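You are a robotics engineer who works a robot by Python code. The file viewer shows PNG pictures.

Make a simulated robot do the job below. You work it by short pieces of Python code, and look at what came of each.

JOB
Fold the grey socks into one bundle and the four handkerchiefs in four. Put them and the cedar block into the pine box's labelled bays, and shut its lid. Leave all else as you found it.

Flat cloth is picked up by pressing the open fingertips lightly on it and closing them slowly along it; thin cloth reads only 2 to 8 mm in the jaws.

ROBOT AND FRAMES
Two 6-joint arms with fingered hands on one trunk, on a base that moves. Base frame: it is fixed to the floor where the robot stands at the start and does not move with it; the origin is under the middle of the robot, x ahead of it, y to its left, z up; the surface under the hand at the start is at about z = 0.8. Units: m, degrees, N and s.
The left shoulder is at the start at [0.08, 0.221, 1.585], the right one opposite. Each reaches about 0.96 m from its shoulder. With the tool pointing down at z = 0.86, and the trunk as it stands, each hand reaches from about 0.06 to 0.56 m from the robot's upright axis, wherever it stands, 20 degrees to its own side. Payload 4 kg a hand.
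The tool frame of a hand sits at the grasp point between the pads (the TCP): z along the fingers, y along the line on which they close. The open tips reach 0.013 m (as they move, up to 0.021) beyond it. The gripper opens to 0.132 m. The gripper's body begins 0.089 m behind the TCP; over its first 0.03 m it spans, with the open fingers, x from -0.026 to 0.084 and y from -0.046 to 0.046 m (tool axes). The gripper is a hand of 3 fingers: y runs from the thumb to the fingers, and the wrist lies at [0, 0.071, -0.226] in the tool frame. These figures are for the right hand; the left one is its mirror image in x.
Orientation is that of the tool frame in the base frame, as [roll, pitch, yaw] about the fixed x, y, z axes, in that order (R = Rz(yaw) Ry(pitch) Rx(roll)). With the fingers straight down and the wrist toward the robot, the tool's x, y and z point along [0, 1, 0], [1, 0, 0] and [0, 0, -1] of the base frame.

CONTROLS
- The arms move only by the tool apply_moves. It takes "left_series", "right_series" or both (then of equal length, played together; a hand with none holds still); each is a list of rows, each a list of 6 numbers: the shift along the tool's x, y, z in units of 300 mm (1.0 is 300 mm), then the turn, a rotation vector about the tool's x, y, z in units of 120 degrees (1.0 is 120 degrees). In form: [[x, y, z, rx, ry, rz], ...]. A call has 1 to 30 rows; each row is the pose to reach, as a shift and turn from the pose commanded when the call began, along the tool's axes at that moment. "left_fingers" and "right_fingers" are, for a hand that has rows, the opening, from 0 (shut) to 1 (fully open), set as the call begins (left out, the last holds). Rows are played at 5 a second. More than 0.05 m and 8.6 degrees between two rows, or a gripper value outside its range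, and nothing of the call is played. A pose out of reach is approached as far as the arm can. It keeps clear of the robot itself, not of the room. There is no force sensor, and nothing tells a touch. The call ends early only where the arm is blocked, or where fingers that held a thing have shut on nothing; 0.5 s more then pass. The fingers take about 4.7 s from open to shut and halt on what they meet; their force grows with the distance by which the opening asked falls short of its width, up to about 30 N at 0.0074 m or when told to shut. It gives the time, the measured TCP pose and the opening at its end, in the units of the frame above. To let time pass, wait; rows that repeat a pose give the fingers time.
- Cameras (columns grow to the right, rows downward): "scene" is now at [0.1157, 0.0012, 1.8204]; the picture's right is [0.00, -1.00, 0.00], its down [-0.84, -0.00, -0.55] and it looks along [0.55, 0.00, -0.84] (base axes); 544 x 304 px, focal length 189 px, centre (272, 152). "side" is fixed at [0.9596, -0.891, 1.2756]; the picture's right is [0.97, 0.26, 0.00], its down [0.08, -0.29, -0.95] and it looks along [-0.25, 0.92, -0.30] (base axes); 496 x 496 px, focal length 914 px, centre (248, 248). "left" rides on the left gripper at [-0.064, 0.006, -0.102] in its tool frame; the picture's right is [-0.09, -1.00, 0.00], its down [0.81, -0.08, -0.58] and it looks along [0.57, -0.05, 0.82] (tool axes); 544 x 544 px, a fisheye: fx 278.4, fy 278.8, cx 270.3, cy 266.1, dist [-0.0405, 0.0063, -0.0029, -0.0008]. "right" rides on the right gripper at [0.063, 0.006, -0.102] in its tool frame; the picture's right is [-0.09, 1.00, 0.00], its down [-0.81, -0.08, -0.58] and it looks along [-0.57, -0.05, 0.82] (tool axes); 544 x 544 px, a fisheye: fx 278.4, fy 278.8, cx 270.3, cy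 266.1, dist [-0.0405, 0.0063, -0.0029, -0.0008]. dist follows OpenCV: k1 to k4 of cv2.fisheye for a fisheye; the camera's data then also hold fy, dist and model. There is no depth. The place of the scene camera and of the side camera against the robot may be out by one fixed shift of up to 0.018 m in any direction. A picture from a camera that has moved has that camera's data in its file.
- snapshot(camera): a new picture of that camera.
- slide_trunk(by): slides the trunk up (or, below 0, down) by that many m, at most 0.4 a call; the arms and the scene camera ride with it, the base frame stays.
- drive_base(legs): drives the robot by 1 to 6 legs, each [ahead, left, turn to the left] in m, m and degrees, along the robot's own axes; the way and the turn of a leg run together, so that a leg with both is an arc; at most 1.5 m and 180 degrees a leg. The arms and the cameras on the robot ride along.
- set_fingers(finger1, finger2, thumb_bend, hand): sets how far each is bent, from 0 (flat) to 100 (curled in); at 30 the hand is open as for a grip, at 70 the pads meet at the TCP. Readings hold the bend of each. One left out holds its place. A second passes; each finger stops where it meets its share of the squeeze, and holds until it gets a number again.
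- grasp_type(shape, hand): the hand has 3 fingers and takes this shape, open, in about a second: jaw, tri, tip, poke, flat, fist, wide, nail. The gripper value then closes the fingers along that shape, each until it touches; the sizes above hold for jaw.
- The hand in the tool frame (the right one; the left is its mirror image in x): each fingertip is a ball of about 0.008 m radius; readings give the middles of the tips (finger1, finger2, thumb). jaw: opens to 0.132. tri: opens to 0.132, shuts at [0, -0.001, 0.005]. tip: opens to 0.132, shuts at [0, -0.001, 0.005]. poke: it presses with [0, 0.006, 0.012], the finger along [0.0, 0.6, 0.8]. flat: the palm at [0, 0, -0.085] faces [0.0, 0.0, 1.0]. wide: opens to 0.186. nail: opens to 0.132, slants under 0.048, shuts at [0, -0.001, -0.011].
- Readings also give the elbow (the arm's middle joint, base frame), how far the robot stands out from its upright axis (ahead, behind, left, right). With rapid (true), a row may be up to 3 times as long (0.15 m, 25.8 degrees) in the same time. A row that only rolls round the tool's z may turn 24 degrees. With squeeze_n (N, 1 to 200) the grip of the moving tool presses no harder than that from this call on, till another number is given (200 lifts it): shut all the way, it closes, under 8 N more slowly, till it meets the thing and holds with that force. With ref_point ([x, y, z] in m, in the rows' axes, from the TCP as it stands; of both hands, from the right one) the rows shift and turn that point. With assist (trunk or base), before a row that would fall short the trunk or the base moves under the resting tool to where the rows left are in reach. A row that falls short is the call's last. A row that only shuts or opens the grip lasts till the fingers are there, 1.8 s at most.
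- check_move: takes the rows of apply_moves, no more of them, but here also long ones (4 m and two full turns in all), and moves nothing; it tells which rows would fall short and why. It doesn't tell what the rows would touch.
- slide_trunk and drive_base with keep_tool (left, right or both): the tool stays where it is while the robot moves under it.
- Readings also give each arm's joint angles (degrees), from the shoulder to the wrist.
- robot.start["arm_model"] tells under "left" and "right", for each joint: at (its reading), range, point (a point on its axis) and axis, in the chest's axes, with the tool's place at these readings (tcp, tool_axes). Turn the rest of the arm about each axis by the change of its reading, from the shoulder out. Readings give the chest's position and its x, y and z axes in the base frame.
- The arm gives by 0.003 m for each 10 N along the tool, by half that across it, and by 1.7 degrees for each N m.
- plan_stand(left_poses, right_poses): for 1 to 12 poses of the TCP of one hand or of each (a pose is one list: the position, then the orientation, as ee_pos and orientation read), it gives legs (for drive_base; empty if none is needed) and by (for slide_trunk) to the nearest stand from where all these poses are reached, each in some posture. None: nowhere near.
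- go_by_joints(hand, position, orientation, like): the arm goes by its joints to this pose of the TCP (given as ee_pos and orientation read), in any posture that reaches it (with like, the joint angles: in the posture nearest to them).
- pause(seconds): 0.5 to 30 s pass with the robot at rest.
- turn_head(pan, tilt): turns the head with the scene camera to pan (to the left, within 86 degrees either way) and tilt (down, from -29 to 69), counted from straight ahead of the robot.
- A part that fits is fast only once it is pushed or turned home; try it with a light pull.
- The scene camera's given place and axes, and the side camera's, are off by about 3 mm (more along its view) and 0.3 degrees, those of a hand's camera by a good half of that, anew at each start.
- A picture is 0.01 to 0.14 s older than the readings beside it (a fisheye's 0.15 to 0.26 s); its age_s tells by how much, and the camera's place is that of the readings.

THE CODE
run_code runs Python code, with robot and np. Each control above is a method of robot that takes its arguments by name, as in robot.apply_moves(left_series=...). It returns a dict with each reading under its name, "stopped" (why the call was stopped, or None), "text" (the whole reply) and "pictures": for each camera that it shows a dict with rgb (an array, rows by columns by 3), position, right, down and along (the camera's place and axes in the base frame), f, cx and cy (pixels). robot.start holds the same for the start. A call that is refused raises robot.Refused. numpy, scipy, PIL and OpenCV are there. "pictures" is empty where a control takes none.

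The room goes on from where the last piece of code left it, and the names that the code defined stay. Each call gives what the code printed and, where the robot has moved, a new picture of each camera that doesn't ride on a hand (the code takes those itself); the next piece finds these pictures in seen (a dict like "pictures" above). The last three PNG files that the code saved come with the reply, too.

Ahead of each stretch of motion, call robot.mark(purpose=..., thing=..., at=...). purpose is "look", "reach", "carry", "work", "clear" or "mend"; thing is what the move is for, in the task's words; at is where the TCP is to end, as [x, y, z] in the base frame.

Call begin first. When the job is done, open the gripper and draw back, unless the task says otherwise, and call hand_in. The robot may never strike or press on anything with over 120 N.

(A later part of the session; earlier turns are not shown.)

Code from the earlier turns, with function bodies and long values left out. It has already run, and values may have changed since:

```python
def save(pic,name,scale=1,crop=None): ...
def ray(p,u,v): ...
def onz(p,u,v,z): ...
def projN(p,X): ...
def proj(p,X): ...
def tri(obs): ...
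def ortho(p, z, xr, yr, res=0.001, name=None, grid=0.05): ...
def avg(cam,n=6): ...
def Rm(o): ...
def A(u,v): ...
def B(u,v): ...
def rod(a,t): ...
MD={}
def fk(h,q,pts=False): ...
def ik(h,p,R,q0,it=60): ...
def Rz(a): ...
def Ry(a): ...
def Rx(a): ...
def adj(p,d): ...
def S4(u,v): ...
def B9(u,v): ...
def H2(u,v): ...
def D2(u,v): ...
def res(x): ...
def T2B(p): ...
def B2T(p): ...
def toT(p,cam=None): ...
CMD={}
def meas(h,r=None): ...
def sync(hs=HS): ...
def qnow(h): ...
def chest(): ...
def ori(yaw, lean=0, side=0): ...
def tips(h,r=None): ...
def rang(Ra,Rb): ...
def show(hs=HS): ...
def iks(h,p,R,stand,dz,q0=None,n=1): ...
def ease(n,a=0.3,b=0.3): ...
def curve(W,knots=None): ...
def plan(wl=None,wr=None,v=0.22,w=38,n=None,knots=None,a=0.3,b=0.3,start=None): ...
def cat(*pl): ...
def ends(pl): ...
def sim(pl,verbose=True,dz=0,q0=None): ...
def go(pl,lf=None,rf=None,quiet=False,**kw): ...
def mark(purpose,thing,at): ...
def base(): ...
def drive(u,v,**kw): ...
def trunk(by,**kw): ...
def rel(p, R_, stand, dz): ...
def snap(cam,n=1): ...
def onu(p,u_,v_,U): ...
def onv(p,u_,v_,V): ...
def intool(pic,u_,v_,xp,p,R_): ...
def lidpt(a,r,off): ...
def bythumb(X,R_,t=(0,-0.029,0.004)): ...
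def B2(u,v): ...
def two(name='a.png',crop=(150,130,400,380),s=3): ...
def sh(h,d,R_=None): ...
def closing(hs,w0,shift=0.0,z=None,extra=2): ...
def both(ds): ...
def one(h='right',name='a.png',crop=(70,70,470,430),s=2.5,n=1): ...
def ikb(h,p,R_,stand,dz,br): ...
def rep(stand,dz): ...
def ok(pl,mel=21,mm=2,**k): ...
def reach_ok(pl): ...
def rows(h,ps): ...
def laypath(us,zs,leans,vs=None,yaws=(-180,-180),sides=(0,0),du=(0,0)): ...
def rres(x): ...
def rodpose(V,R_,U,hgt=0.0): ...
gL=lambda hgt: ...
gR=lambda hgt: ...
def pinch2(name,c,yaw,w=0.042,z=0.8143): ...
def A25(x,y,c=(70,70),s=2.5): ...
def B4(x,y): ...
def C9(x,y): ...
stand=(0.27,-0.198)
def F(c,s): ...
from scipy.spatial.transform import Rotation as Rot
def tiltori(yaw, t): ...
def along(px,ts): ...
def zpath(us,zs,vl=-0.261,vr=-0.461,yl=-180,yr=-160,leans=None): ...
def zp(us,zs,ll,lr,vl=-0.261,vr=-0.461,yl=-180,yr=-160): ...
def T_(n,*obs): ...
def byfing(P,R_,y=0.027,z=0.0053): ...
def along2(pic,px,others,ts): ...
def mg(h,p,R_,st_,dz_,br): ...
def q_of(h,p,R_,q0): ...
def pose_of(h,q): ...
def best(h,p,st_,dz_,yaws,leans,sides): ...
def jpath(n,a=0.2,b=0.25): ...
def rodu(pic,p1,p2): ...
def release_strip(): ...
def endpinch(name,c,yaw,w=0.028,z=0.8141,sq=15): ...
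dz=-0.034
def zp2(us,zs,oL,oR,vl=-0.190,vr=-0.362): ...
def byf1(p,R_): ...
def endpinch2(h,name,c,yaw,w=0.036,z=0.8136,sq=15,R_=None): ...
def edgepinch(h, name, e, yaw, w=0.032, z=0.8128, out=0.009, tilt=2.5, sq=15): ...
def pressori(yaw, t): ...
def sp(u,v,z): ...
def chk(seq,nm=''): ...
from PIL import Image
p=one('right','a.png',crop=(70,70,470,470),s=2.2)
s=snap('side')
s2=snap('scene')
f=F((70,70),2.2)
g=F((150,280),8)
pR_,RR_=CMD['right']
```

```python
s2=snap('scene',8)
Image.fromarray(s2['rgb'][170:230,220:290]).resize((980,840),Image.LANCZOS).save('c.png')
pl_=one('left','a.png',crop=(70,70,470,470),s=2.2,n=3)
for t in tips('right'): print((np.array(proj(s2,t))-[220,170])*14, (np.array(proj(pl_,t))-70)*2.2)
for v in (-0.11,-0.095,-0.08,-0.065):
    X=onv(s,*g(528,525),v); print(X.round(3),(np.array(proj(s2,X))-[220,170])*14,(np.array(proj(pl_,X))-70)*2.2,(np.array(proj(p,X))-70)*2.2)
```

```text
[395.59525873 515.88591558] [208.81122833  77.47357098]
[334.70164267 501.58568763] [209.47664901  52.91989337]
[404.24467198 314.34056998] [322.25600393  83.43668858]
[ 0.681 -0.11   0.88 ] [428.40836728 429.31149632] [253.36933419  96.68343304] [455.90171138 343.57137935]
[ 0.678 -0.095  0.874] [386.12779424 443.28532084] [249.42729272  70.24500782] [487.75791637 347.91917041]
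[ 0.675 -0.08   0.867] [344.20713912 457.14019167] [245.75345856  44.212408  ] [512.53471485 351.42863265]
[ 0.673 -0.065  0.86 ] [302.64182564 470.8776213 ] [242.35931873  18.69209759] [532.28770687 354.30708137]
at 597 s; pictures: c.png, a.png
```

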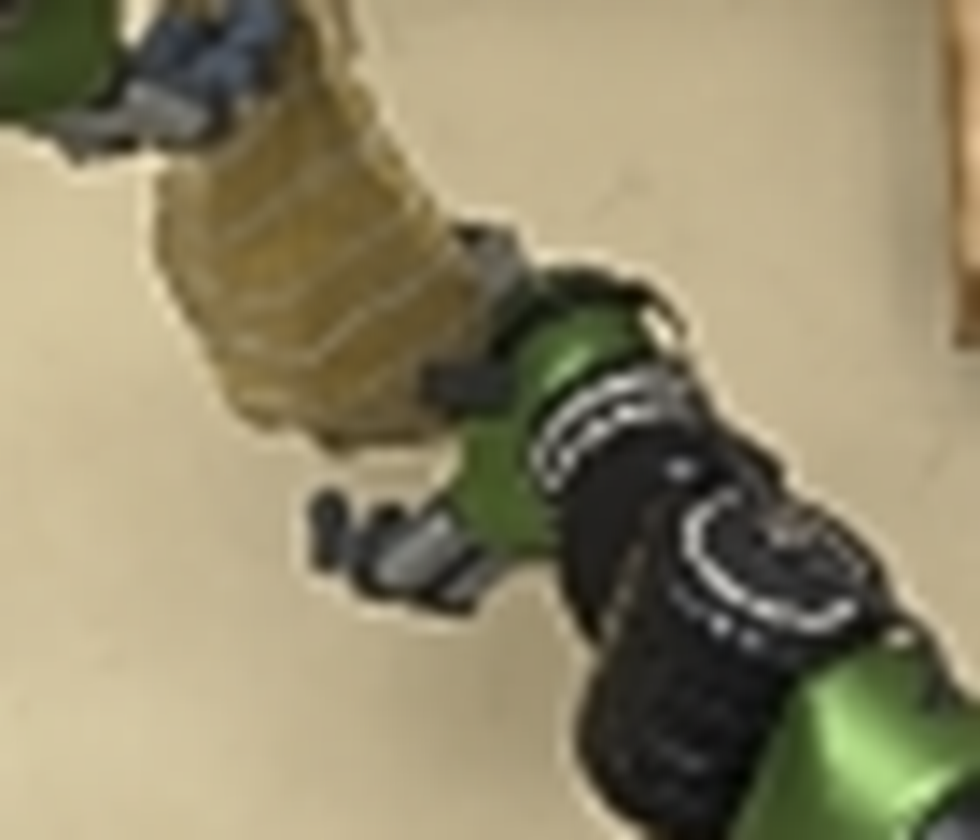

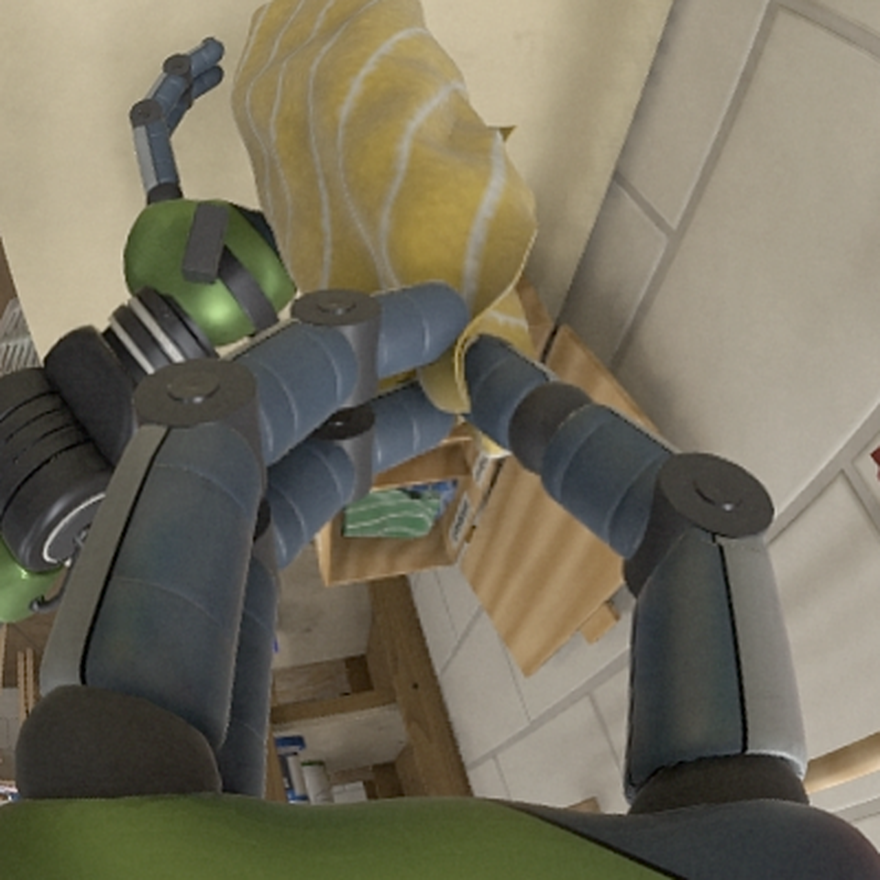

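```python
pR_,RR_=CMD['right']
tgt=pR_+np.array([-0.004,0.008,0.005])
mark('mend','yellow handkerchief',tgt)
ps=[(pR_+(tgt-pR_)*min(1,(i+1)/4),RR_) for i in range(11)]
r=go({'right':ps},rf=0,squeeze_n=14)
t=tips('right'); tt=(t-CMD['right'][0])@RR_; print(tt.round(4), tt[:2,1].mean()-tt[2,1])
p=one('right','a.png',crop=(120,120,420,420),s=3)
s=snap('side'); Image.fromarray(s['rgb'][180:400,100:340]).resize((960,880),Image.LANCZOS).save('b.png')
```

```text
t 599.7 stopped None base [ 0.2698 -0.1976] 0.18 chest z 1.5507
right p [ 0.6812 -0.0888  0.8907] err mm [-0.2  1.8  1.7] deg 0.22 w 0.0 bend [71.0, 71.0, 70.0] q [-45.5  -9.9  85.6 -52.2 -25.  -77.4]
   tips [[0.6777, -0.0935, 0.878], [0.6791, -0.0746, 0.8916], [0.6874, -0.0858, 0.8877]] tool [[0.0113, 0.0052, 0.0064], [-0.012, 0.0039, 0.0069], [-0.0006, -0.005, 0.0056]]
[[ 0.0088  0.0053  0.0061]
 [-0.0145  0.004   0.0065]
 [-0.0031 -0.0049  0.0053]] 0.0095489412567074
at 600 s; pictures: scene, side, a.png, b.png
```

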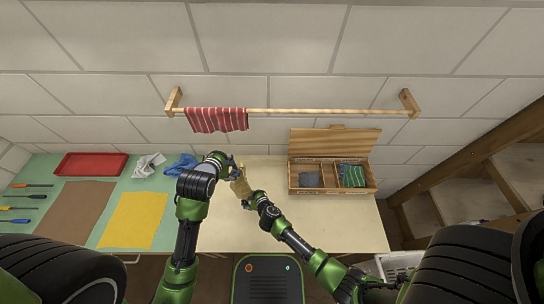

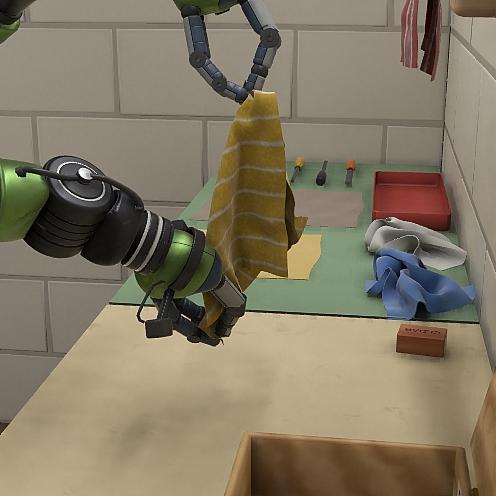

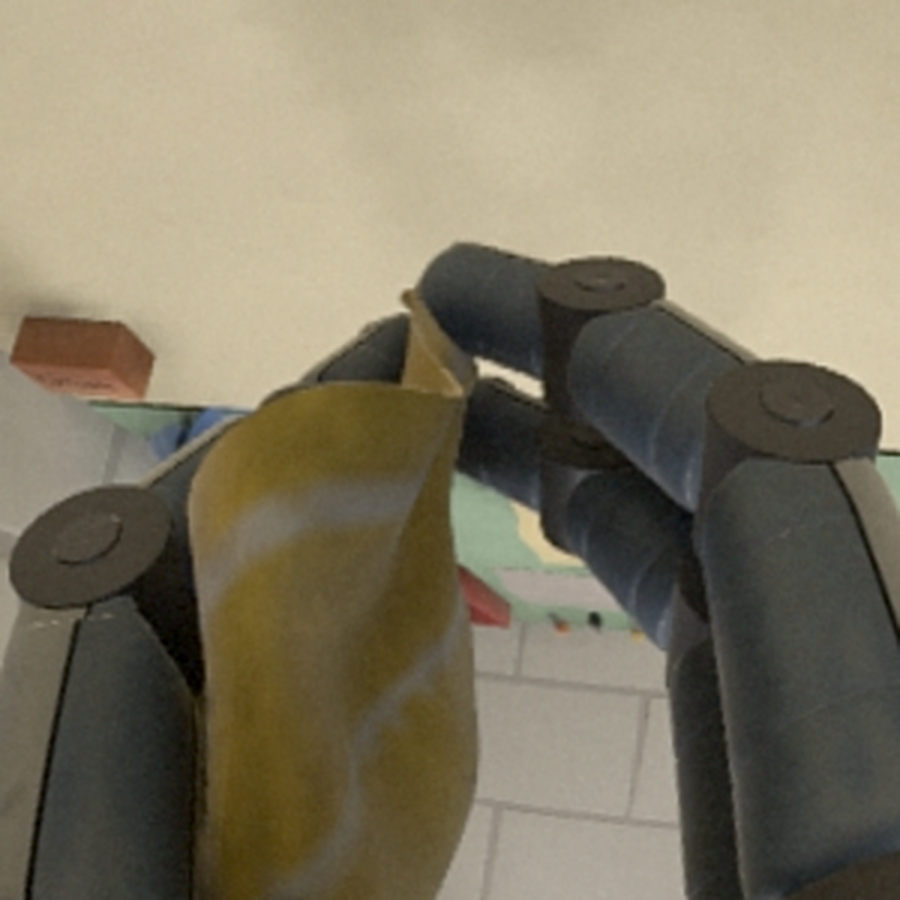

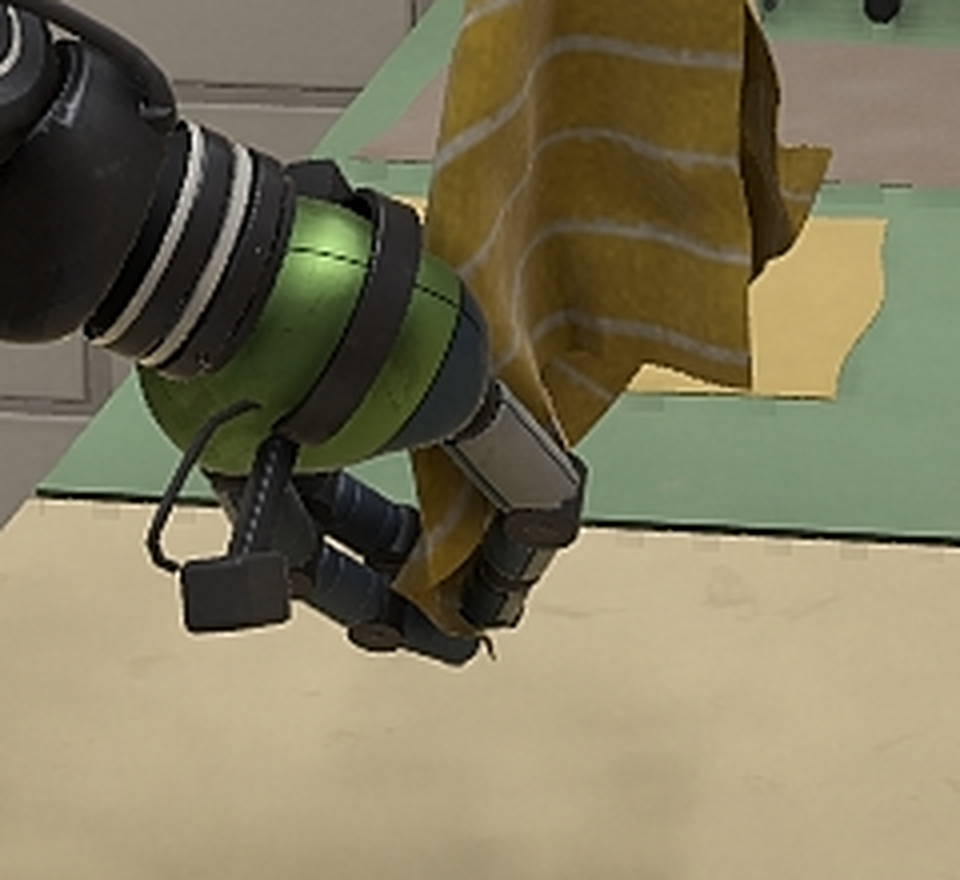

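```python
wr=[((0.68,-0.17,0.95),ori(178,14,28)),((0.68,-0.245,1.06),ori(174,14,18)),((0.68,-0.265,1.16),ori(170,16,14))]
wl=[((0.708,-0.06,1.14),ori(-180,18,-17)),((0.70,-0.045,1.10),ori(-180,16,-20)),((0.69,-0.05,1.05),ori(-180,14,-24))]
pl=plan(wl,wr,v=0.18)
print(len(pl['left']),[round(float(np.linalg.norm(a[0]-b[0])),3) for a,b in zip(pl['left'],pl['right'])])
print(ok(pl))
```

```text
13 [0.259, 0.249, 0.235, 0.221, 0.208, 0.201, 0.198, 0.2, 0.205, 0.215, 0.228, 0.238, 0.242]
sim left n 13 margin -4 (12, array([   3.,  -25.,  128.,   21.,  -49., -176.])) max joint step 3 err 0.0001 end [   3.  -25.  128.   21.  -49. -176.]
sim right n 13 margin 5 (12, array([ -30.,  -15.,  142.,  -23.,  -77., -137.])) max joint step 9 err 0.0000 end [ -30.  -15.  142.  -23.  -77. -137.]
NOT OK left elbow min 128.0 margin -4.0
False
at 600 s; pictures: none, as the robot has not moved
```

```python
wl=[((0.708,-0.06,1.14),ori(-177,18,-17)),((0.70,-0.045,1.10),ori(-172,16,-20)),((0.69,-0.05,1.05),ori(-166,14,-24))]
pl=plan(wl,wr,v=0.18)
if ok(pl):
    mark('mend','yellow handkerchief',wr[-1][0])
    r=go(pl)
    p=two('a.png',crop=(120,120,420,420),s=2.2)
    s=snap('side'); Image.fromarray(s['rgb']).resize((992,992),Image.LANCZOS).save('b.png')
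```

```text
sim left n 13 margin 7 (0, array([ -11.,  -18.,  140.,   -1.,  -63., -160.])) max joint step 2 err 0.0001 end [  -1.  -24.  129.    6.  -52. -153.]
sim right n 13 margin 5 (12, array([ -30.,  -15.,  142.,  -23.,  -77., -137.])) max joint step 9 err 0.0000 end [ -30.  -15.  142.  -23.  -77. -137.]
t 602.8 stopped None base [ 0.2698 -0.1976] 0.18 chest z 1.5507
left p [ 0.6895 -0.0495  1.0505] err mm [-0.5  0.5  0.5] deg 0.48 w 0.0 bend [72.0, 71.0, 70.0] q [  -1.7  -25.   129.3    5.5  -51.5 -153. ]
   tips [[0.6842, -0.042, 1.0405], [0.6895, -0.0635, 1.0501], [0.6992, -0.0483, 1.0485]] tool [[-0.0121, 0.0039, 0.0047], [0.012, 0.0044, 0.0059], [0.0003, -0.0093, 0.0037]]
right p [ 0.6792 -0.2641  1.1609] err mm [-0.8  0.9  0.9] deg 0.11 w 0.0 bend [71.0, 71.0, 70.0] q [ -30.8  -15.4  142.7  -24.   -77.1 -136.4]
   tips [[0.6749, -0.2736, 1.1505], [0.6795, -0.2503, 1.157], [0.6856, -0.2634, 1.157]] tool [[0.0126, 0.0042, 0.0063], [-0.012, 0.0039, 0.0069], [-0.0006, -0.005, 0.0056]]
at 604 s; pictures: scene, side, a.png, b.png
```

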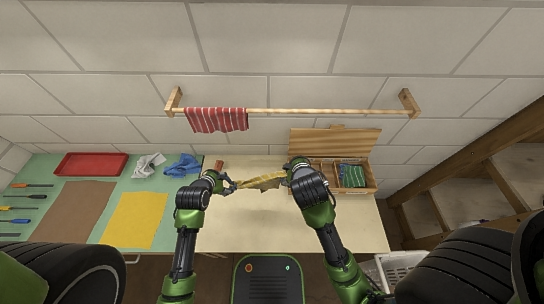

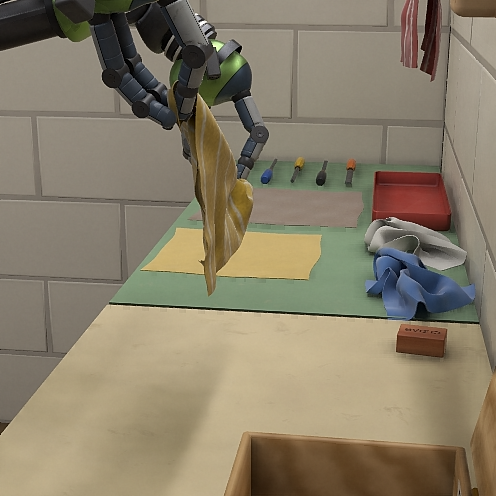

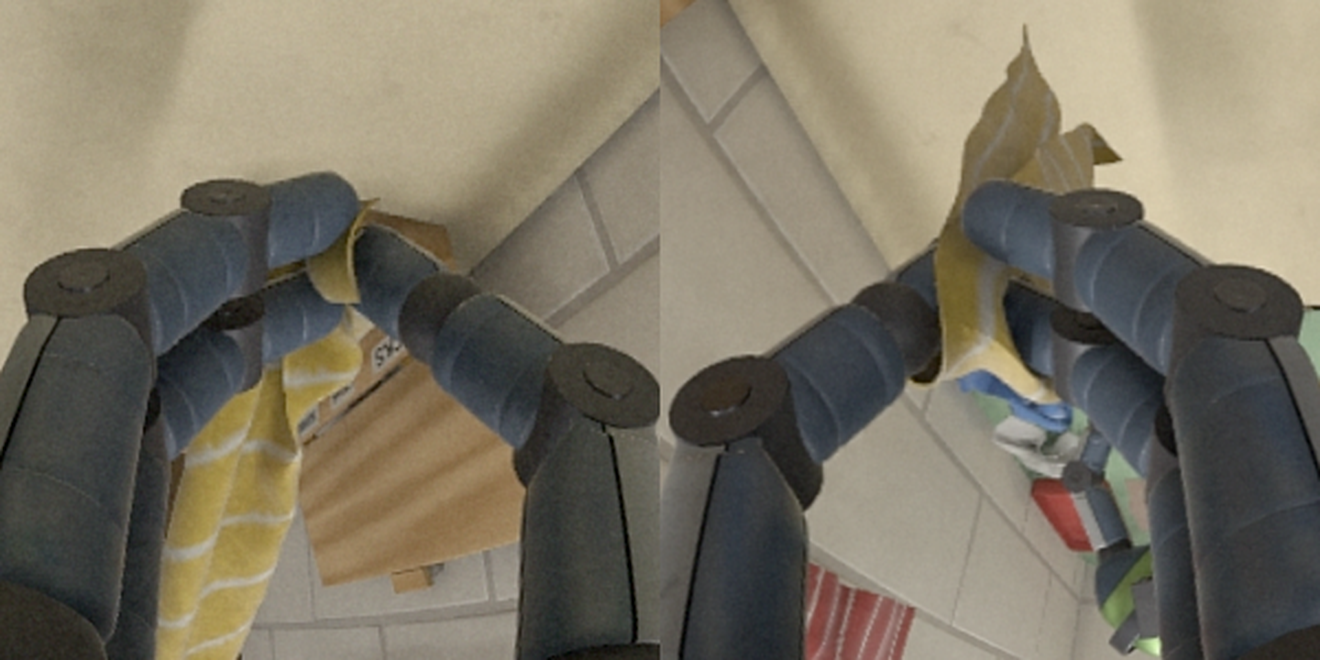

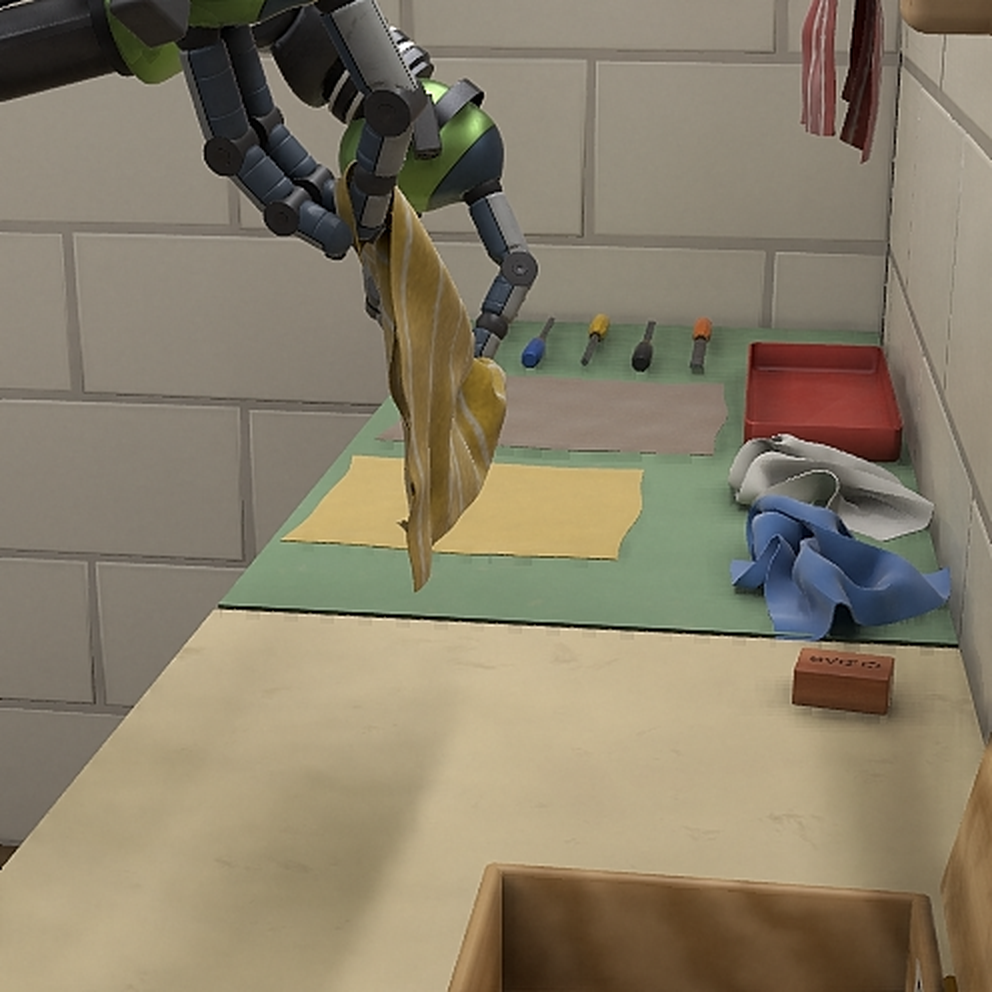

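```python
wl=[((0.69,-0.07,1.03),ori(-166,14,-26)),((0.688,-0.08,1.0),ori(-168,14,-30))]
pl=plan(wl,None,v=0.06,n=8)
wl2=[((0.685,-0.085,0.955),ori(-172,14,-36))]
pl=cat(pl,plan(wl2,None,v=0.1,start={'left':pl['left'][-1]}))
if ok(pl):
    mark('mend','yellow handkerchief',wl2[-1][0])
    r=go(pl,lf=0.05)
    robot.pause(seconds=1.0)
    pL=one('left','a.png',crop=(70,120,470,544),s=2.2)
    s=snap('side'); Image.fromarray(s['rgb']).resize((992,992),Image.LANCZOS).save('b.png')
    s2=snap('scene',6); Image.fromarray(s2['rgb'][150:230,230:330]).resize((1000,800),Image.LANCZOS).save('c.png')
```

```text
sim left n 11 margin -1 (10, array([   1.,  -25.,  109.,   32.,  -32., -173.])) max joint step 9 err 0.0000 end [   1.  -25.  109.   32.  -32. -173.]
NOT OK left elbow min 109.0 margin -1.0
at 604 s; pictures: none, as the robot has not moved
```

```python
wl=[((0.69,-0.07,1.03),ori(-164,14,-26)),((0.688,-0.08,1.0),ori(-162,14,-30))]
pl=plan(wl,None,v=0.06,n=8)
wl2=[((0.685,-0.085,0.955),ori(-160,14,-34))]
pl=cat(pl,plan(wl2,None,v=0.1,start={'left':pl['left'][-1]}))
if ok(pl):
    mark('mend','yellow handkerchief',wl2[-1][0])
    r=go(pl,lf=0.05)
    pL=one('left','a.png',crop=(70,120,470,544),s=2.2)
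    s=snap('side'); Image.fromarray(s['rgb']).resize((992,992),Image.LANCZOS).save('b.png')
    s2=snap('scene',6); Image.fromarray(s2['rgb'][150:230,230:330]).resize((1000,800),Image.LANCZOS).save('c.png')
```

```text
sim left n 11 margin 19 (0, array([  -2.,  -24.,  128.,    5.,  -52., -152.])) max joint step 4 err 0.0001 end [  -4.  -24.  111.   10.  -36. -144.]
t 606.5 stopped None base [ 0.2698 -0.1976] 0.18 chest z 1.5507
left p [ 0.6843 -0.0846  0.9552] err mm [-0.7  0.4  0.2] deg 0.47 w 0.0496 bend [55.0, 55.0, 55.0] q [  -4.2  -25.1  111.8    8.9  -35.3 -142.8]
   tips [[0.6513, -0.0918, 0.9442], [0.6584, -0.1103, 0.9586], [0.7163, -0.0713, 0.9518]] tool [[-0.0121, 0.0331, 0.0047], [0.0123, 0.0342, 0.0047], [-0.0012, -0.0346, 0.0034]]
at 608 s; pictures: scene, side, a.png, b.png, c.png
```

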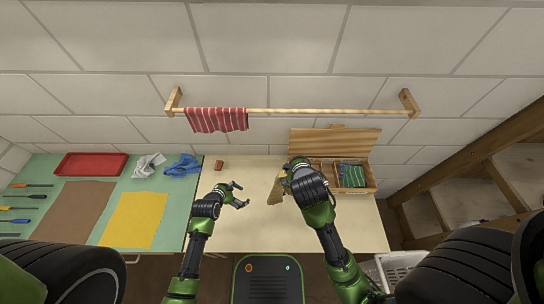

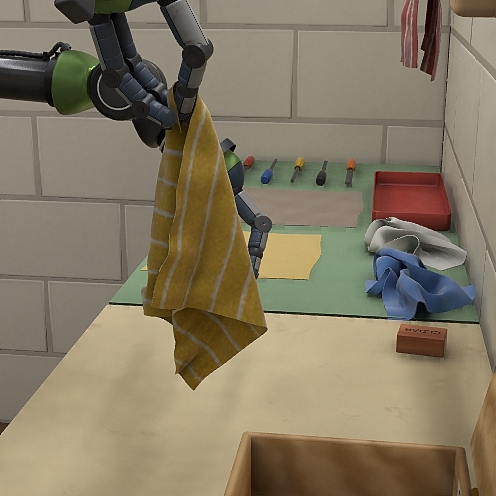

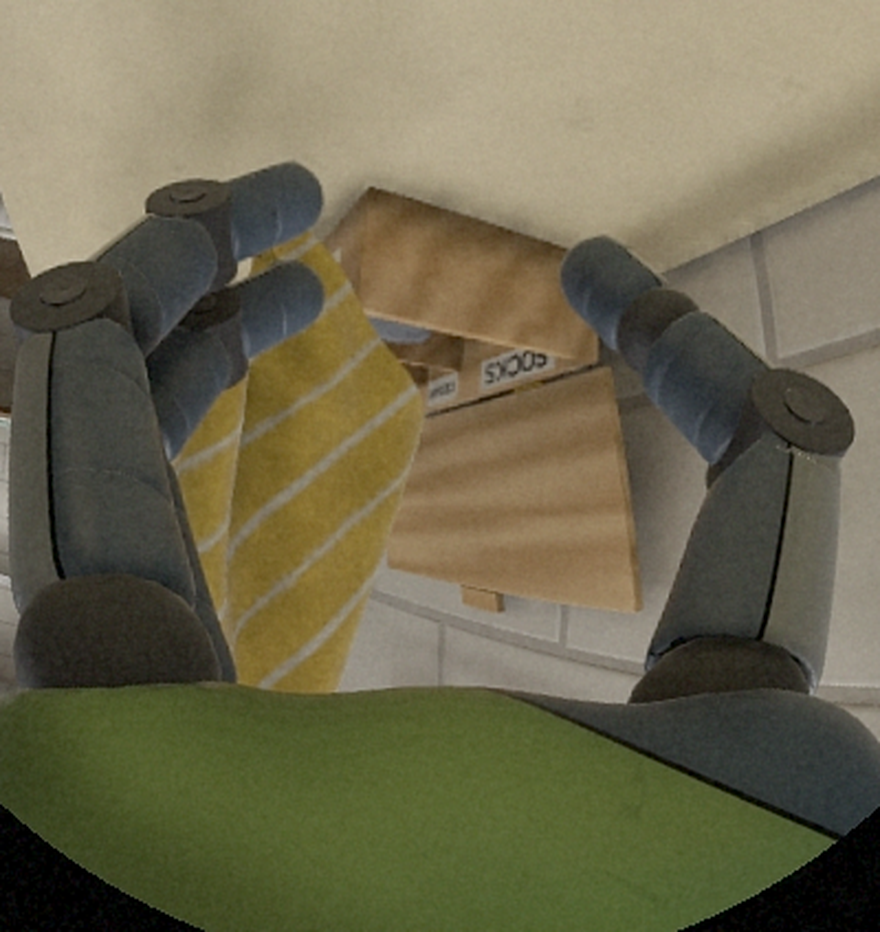

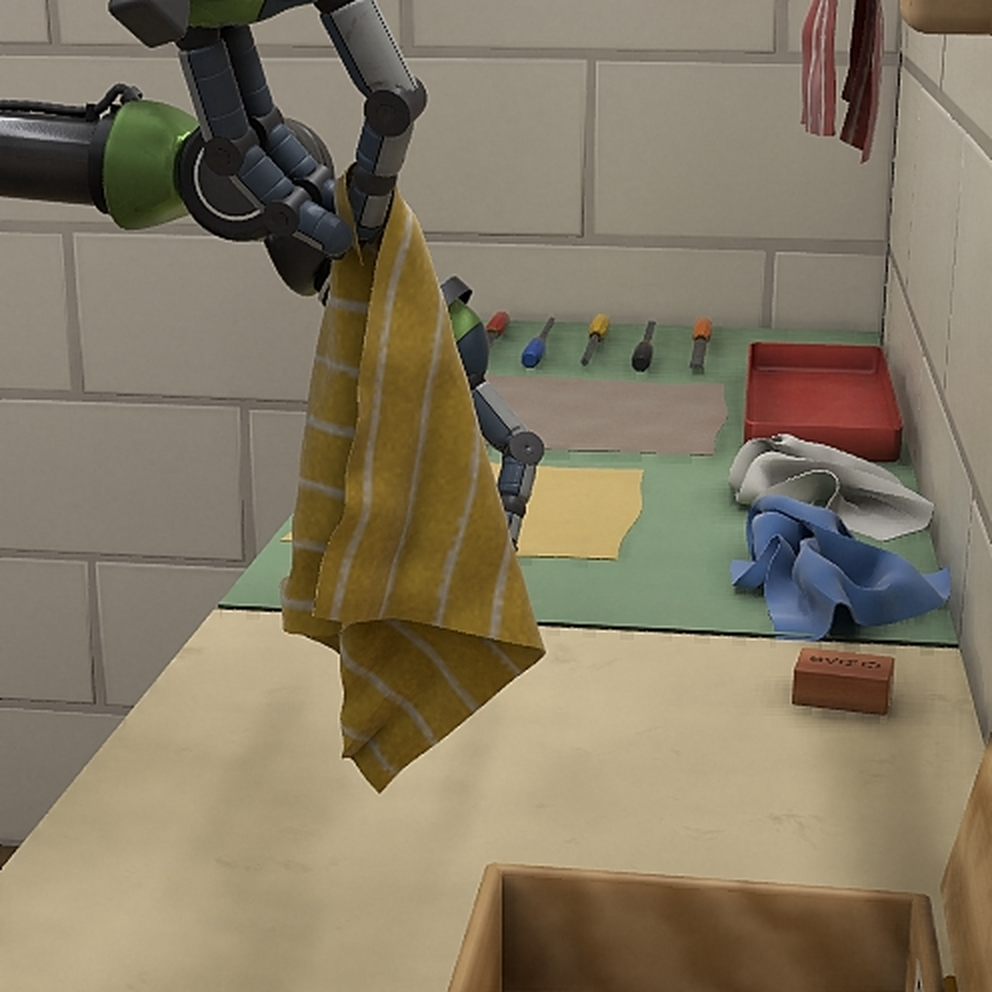

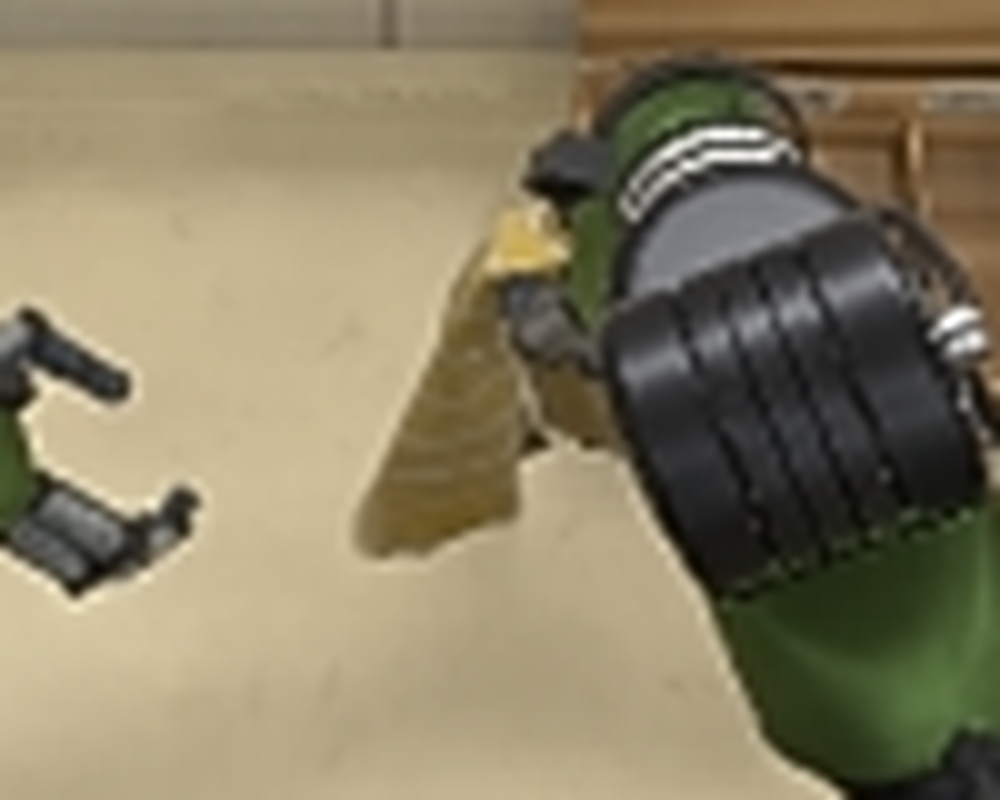

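```python
pR=one('right','a.png',crop=(170,60,390,280),s=4.5,n=4)
s=snap('side',4); Image.fromarray(s['rgb'][240:400,120:290]).resize((1020,960),Image.LANCZOS).save('b.png')
g=F((120,240),6)
for nm,px in (('B',(157,308)),('D',(142,316)),('C',(190,396)),('farlobe',(272,326))):
    for v in (-0.32,-0.28,-0.24,-0.20):
        X=onv(s,*px,v); print(nm,X.round(3),((np.array(proj(pR,X))-[170,60])*4.5).round(),((np.array(proj(s2,X))-[230,150])*10).round(),((np.array(proj(pL,X))-[70,120])*2.2).round())
```

```text
B [ 0.673 -0.32   1.003] [561. -15.] [673. 434.] [207. 505.]
B [ 0.662 -0.28   0.987] [680. 141.] [577. 470.] [198. 471.]
B [ 0.652 -0.24   0.971] [772. 278.] [483. 505.] [189. 426.]
B [ 0.641 -0.2    0.955] [843. 393.] [391. 540.] [177. 365.]
D [ 0.66  -0.32   0.995] [634. -35.] [673. 470.] [185. 488.]
D [ 0.649 -0.28   0.979] [746. 121.] [577. 507.] [173. 450.]
D [ 0.637 -0.24   0.963] [833. 257.] [483. 544.] [158. 400.]
D [ 0.626 -0.2    0.946] [899. 371.] [391. 580.] [141. 332.]
C [ 0.698 -0.32   0.926] [496. -33.] [649. 442.] [266. 374.]
C [ 0.689 -0.28   0.905] [590.  82.] [561. 475.] [272. 318.]
C [ 0.68  -0.24   0.885] [666. 185.] [475. 507.] [281. 248.]
C [ 0.672 -0.2    0.864] [729. 276.] [392. 538.] [293. 164.]
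farlobe [ 0.767 -0.32   0.992] [134. 116.] [656. 246.] [369. 505.]
farlobe [ 0.762 -0.28   0.976] [250. 234.] [566. 270.] [392. 474.]
farlobe [ 0.757 -0.24   0.959] [350. 340.] [479. 294.] [420. 434.]
farlobe [ 0.753 -0.2    0.943] [434. 434.] [394. 317.] [455. 384.]
at 610 s; pictures: a.png, b.png
```

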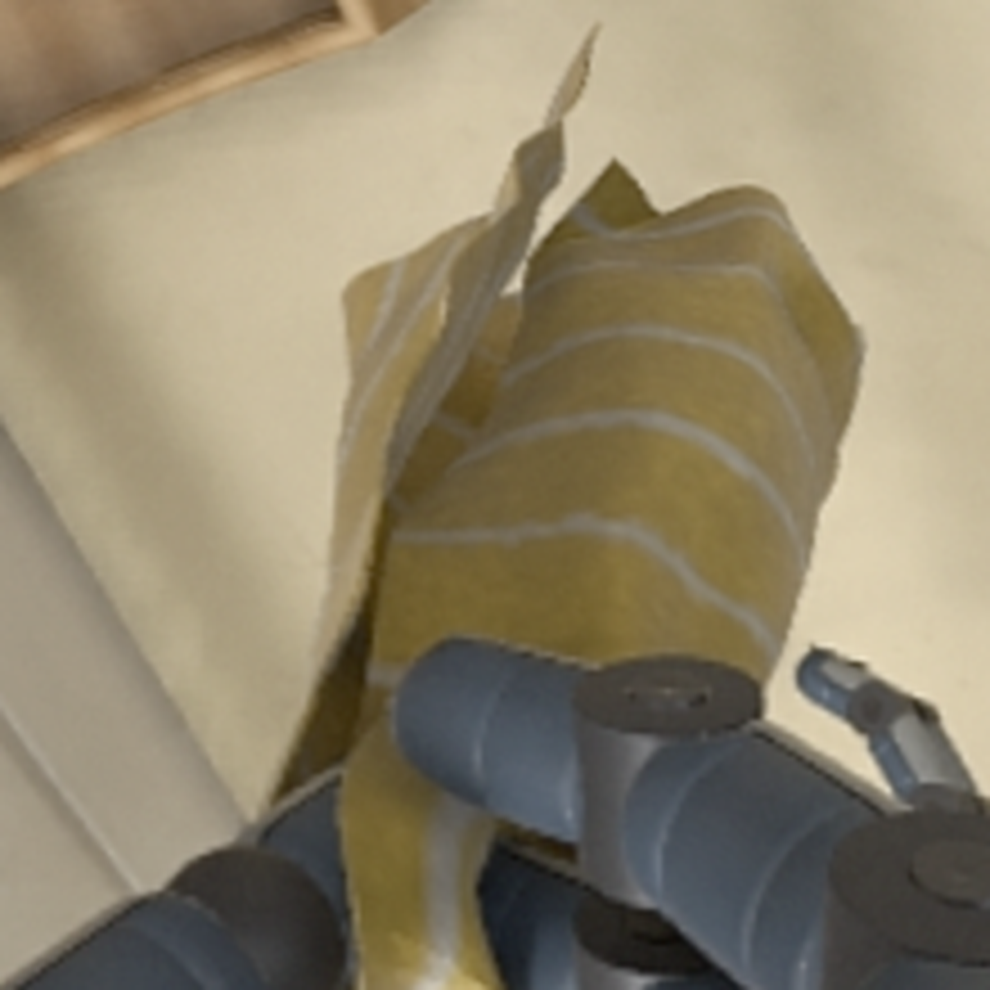

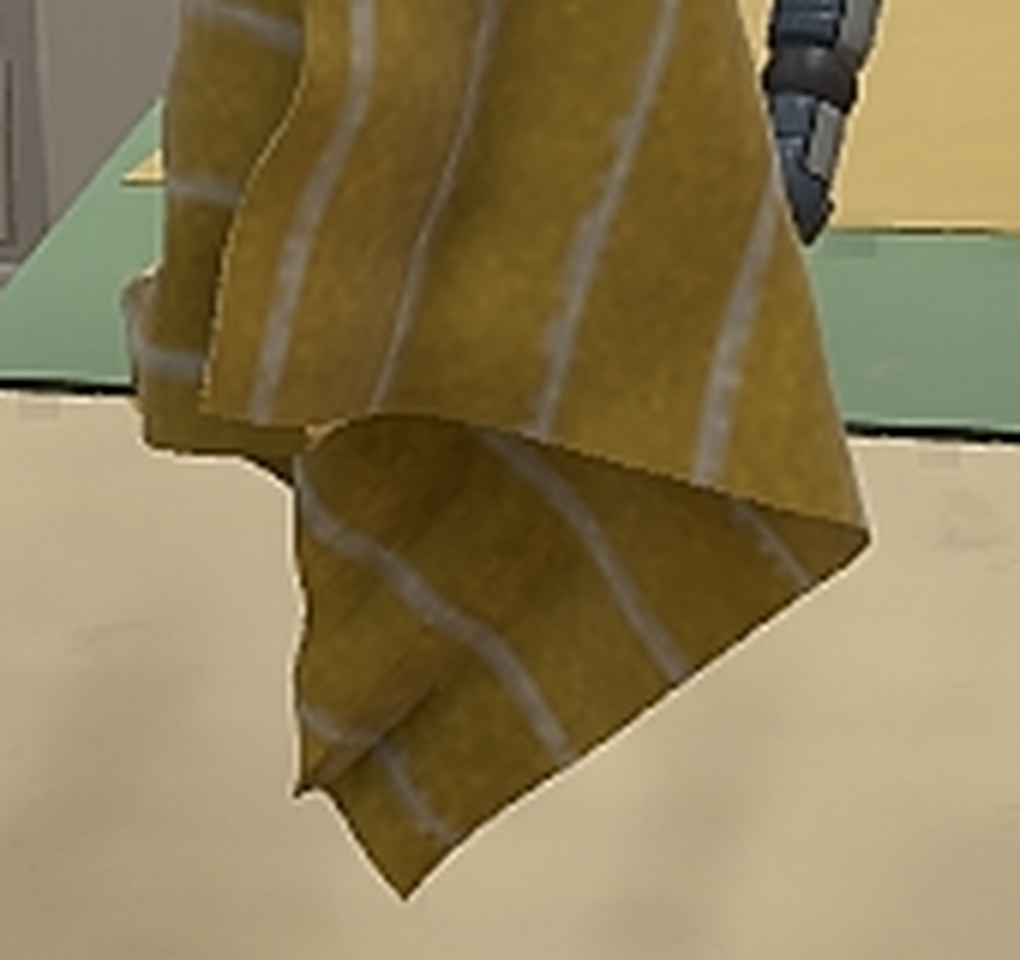

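```python
print(MD['right']['rng'],MD['left']['rng'])
for pos in ((0.70,-0.27,1.15),(0.74,-0.25,1.15),(0.72,-0.2,1.15),(0.70,-0.33,1.15)):
  for yaw in (120,105,90,75):
    best=[]
    for lean in (0,10,20,30):
        for side in (0,10,20,30):
            m=ikb('right',pos,ori(yaw,lean,side),stand,dz,-1)[0]
            if m>4: best.append((lean,side,round(m)))
    print(pos,yaw,best)
```

```text
[[-107.  107.]
 [ -66.  124.]
 [   2.  147.]
 [-164.  164.]
 [-115.  115.]
 [-172.  172.]] [[-107.  107.]
 [ -66.  124.]
 [   2.  147.]
 [-164.  164.]
 [-115.  115.]
 [-172.  172.]]
(0.7, -0.27, 1.15) 120 [(10, 20, 4), (10, 30, 9), (20, 0, 6), (20, 10, 9), (20, 20, 11), (20, 30, 9), (30, 0, 12), (30, 10, 13), (30, 20, 9), (30, 30, 7)]
(0.7, -0.27, 1.15) 105 [(20, 30, 6), (30, 10, 5), (30, 20, 9), (30, 30, 8)]
(0.7, -0.27, 1.15) 90 [(30, 30, 4)]
(0.7, -0.27, 1.15) 75 []
(0.74, -0.25, 1.15) 120 [(10, 20, 5), (10, 30, 9), (20, 0, 8), (20, 10, 10), (20, 20, 13), (20, 30, 15), (30, 0, 14), (30, 10, 17), (30, 20, 16), (30, 30, 14)]
(0.74, -0.25, 1.15) 105 [(20, 30, 6), (30, 0, 5), (30, 10, 7), (30, 20, 10), (30, 30, 14)]
(0.74, -0.25, 1.15) 90 [(30, 30, 4)]
(0.74, -0.25, 1.15) 75 []
(0.72, -0.2, 1.15) 120 [(10, 30, 7), (20, 10, 5), (20, 20, 9), (20, 30, 14), (30, 0, 9), (30, 10, 11), (30, 20, 14), (30, 30, 15)]
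(0.72, -0.2, 1.15) 105 [(30, 20, 5), (30, 30, 10)]
(0.72, -0.2, 1.15) 90 []
(0.72, -0.2, 1.15) 75 []
(0.7, -0.33, 1.15) 120 [(10, 0, 4), (10, 10, 6), (10, 20, 8), (10, 30, 10), (20, 0, 12), (20, 10, 9), (20, 20, 7), (20, 30, 6), (30, 0, 11), (30, 10, 8), (30, 20, 6), (30, 30, 5)]
(0.7, -0.33, 1.15) 105 [(20, 20, 6), (20, 30, 8), (30, 0, 9), (30, 10, 9), (30, 20, 6), (30, 30, 5)]
(0.7, -0.33, 1.15) 90 [(30, 20, 5), (30, 30, 6)]
(0.7, -0.33, 1.15) 75 []
at 610 s; pictures: none, as the robot has not moved
```

```python
import os,glob,time
print([(f,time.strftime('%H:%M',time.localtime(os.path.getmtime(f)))) for f in sorted(glob.glob('*.png'),key=os.path.getmtime)], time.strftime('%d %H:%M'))
G=globals()
print([k for k,v in G.items() if isinstance(v,dict) and 'rgb' in v])
print([k for k,v in G.items() if callable(v) and getattr(v,'__module__',None) in (None,'__main__',G.get('__name__')) and not k.startswith('_')])
```

```text
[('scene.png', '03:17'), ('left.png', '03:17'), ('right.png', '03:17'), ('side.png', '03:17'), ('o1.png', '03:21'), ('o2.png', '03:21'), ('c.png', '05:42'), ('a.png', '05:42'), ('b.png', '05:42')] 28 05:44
['S', 'sc', 'L', 'R', 'SD', 'sc0', 'L0', 'SD0', 's', 'scT', 'SDT', 'RTc', 'LTc', 'R1', 'L1', 'S1', 'D1', 'R2', 'R3', 'R4', 'R5', 'L5', 'S5', 'D5', 'R0T', 'L0T', 'D', 'R6', 'Lx', 'R7', 'R8', 'R9', 'R10', 'La', 'Ra', 'P_', 'b2', 'a2', 'pL', 'pl_', 'a0', 'b0', 's2', 'pR']
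['save', 'ray', 'onz', 'projN', 'proj', 'tri', 'ortho', 'avg', 'Rm', 'A', 'B', 'rod', 'fk', 'ik', 'Rz', 'Ry', 'Rx', 'ok', 'mg', 'adj', 'S4', 'B9', 'H2', 'D2', 'res', 'T2B', 'B2T', 'toT', 'meas', 'sync', 'qnow', 'chest', 'ori', 'tips', 'rang', 'show', 'iks', 'ease', 'curve', 'plan', 'cat', 'ends', 'rows', 'sim', 'chk', 'go', 'mark', 'base', 'drive', 'trunk', 'rel', 'snap', 'onu', 'onv', 'intool', 'lidpt', 'bythumb', 'B2', 'two', 'sh', 'closing', 'both', 'one', 'ikb', 'rep', 'reach_ok', 'laypath', 'rres', 'rodpose', 'gL', 'gR', 'pinch2', 'f', 'A25', 'g', 'B4', 'C9', 'F', 'fa', 'fs', 'fb', 'fs2', 'tiltori', 'along', 'zpath', 'zp', 'f2', 'fl', 'T_', 'byfing', 'fd', 'along2', 'q_of', 'pose_of', 'jpath', 'f3', 'rodu', 'release_strip', 'endpinch', 'zp2', 'byf1', 'endpinch2', 'edgepinch', 'pressori', 'sp', 'fr']
at 610 s; pictures: none, as the robot has not moved
```

```python
def tilt(yaw,t,head):
    # hand with given yaw, fingers tipped by t degrees toward heading 'head'
    ax=np.array([np.sin(np.radians(head)),-np.cos(np.radians(head)),0])
    return Rot.from_rotvec(ax*np.radians(t)).as_matrix()@ori(yaw)
print(tilt(-111,40,-21).round(2))
for pos in ((0.74,-0.195,1.005),(0.67,-0.17,1.04),(0.64,-0.15,1.04)):
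    print(pos,[(t,round(ikb('left',pos,tilt(-111,t,-21),stand,dz,-1)[0])) for t in (25,30,35,40,45,50,55,60)])
for pos in ((0.78,-0.18,1.15),(0.78,-0.2,1.14),(0.80,-0.2,1.13)):
    print(pos,[((l,sd),round(ikb('right',pos,ori(112,l,sd),stand,dz,-1)[0])) for l,sd in ((20,15),(25,15),(25,20),(30,10),(30,20))])
```

```text
[[ 0.72 -0.36  0.6 ]
 [-0.27 -0.93 -0.23]
 [ 0.64 -0.   -0.77]]
(0.74, -0.195, 1.005) [(25, 21), (30, 24), (35, 28), (40, 32), (45, 35), (50, 38), (55, 40), (60, 43)]
(0.67, -0.17, 1.04) [(25, 13), (30, 16), (35, 20), (40, 23), (45, 26), (50, 29), (55, 31), (60, 32)]
(0.64, -0.15, 1.04) [(25, 12), (30, 16), (35, 19), (40, 22), (45, 24), (50, 26), (55, 28), (60, 29)]
(0.78, -0.18, 1.15) [((20, 15), 5), ((25, 15), 8), ((25, 20), 9), ((30, 10), 10), ((30, 20), 12)]
(0.78, -0.2, 1.14) [((20, 15), 7), ((25, 15), 10), ((25, 20), 12), ((30, 10), 12), ((30, 20), 15)]
(0.8, -0.2, 1.13) [((20, 15), 10), ((25, 15), 13), ((25, 20), 14), ((30, 10), 14), ((30, 20), 17)]
at 610 s; pictures: none, as the robot has not moved
```

```python
wr=[((0.735,-0.235,1.157),ori(141,21,15)),((0.78,-0.20,1.15),ori(112,25,17))]
wl=[((0.64,-0.10,0.99),tilt(-138,40,-48)),((0.635,-0.16,1.025),tilt(-111,50,-21))]
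pl=plan(wl,wr,v=0.15,w=28)
if ok(pl) and reach_ok(pl):
    mark('mend','yellow handkerchief',wl[-1][0])
    r=go(pl)
    pL=one('left','a.png',crop=(70,70,470,470),s=2.4,n=3)
    pR=one('right','c.png',crop=(140,40,400,300),s=3.6,n=3)
    s=snap('side',3); Image.fromarray(s['rgb']).resize((992,992),Image.LANCZOS).save('b.png')
```

```text
sim left n 14 margin 25 (7, array([-37., -35., 122., -49., -56., -59.])) max joint step 16 err 0.0001 end [-61. -26. 118. -60. -89. -31.]
sim right n 14 margin 5 (0, array([ -30.,  -15.,  142.,  -24.,  -77., -136.])) max joint step 5 err 0.0001 end [ -36.    8.  118.  -41. -105.  -81.]
t 614.4 stopped None base [ 0.2698 -0.1976] 0.18 chest z 1.5507
left p [ 0.6348 -0.1593  1.0244] err mm [-0.2  0.7 -0.6] deg 0.20 w 0.0496 bend [55.0, 55.0, 55.0] q [-62.6 -26.3 118.  -60.5 -90.4 -30.2]
   tips [[0.6191, -0.1888, 1.0121], [0.6334, -0.1954, 1.0308], [0.6488, -0.1276, 1.0213]] tool [[-0.0121, 0.0331, 0.0047], [0.0123, 0.0342, 0.0047], [-0.0012, -0.0346, 0.0034]]
right p [ 0.7793 -0.199   1.1513] err mm [-0.7  1.   1.3] deg 0.27 w 0.0 bend [71.0, 71.0, 70.0] q [ -36.     7.2  119.3  -41.5 -106.1  -81. ]
   tips [[0.7701, -0.1959, 1.1414], [0.7911, -0.1909, 1.152], [0.7829, -0.2018, 1.1467]] tool [[0.0117, 0.0048, 0.0056], [-0.0123, 0.0036, 0.0065], [-0.0002, -0.0044, 0.0048]]
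at 615 s; pictures: scene, side, a.png, c.png, b.png
```

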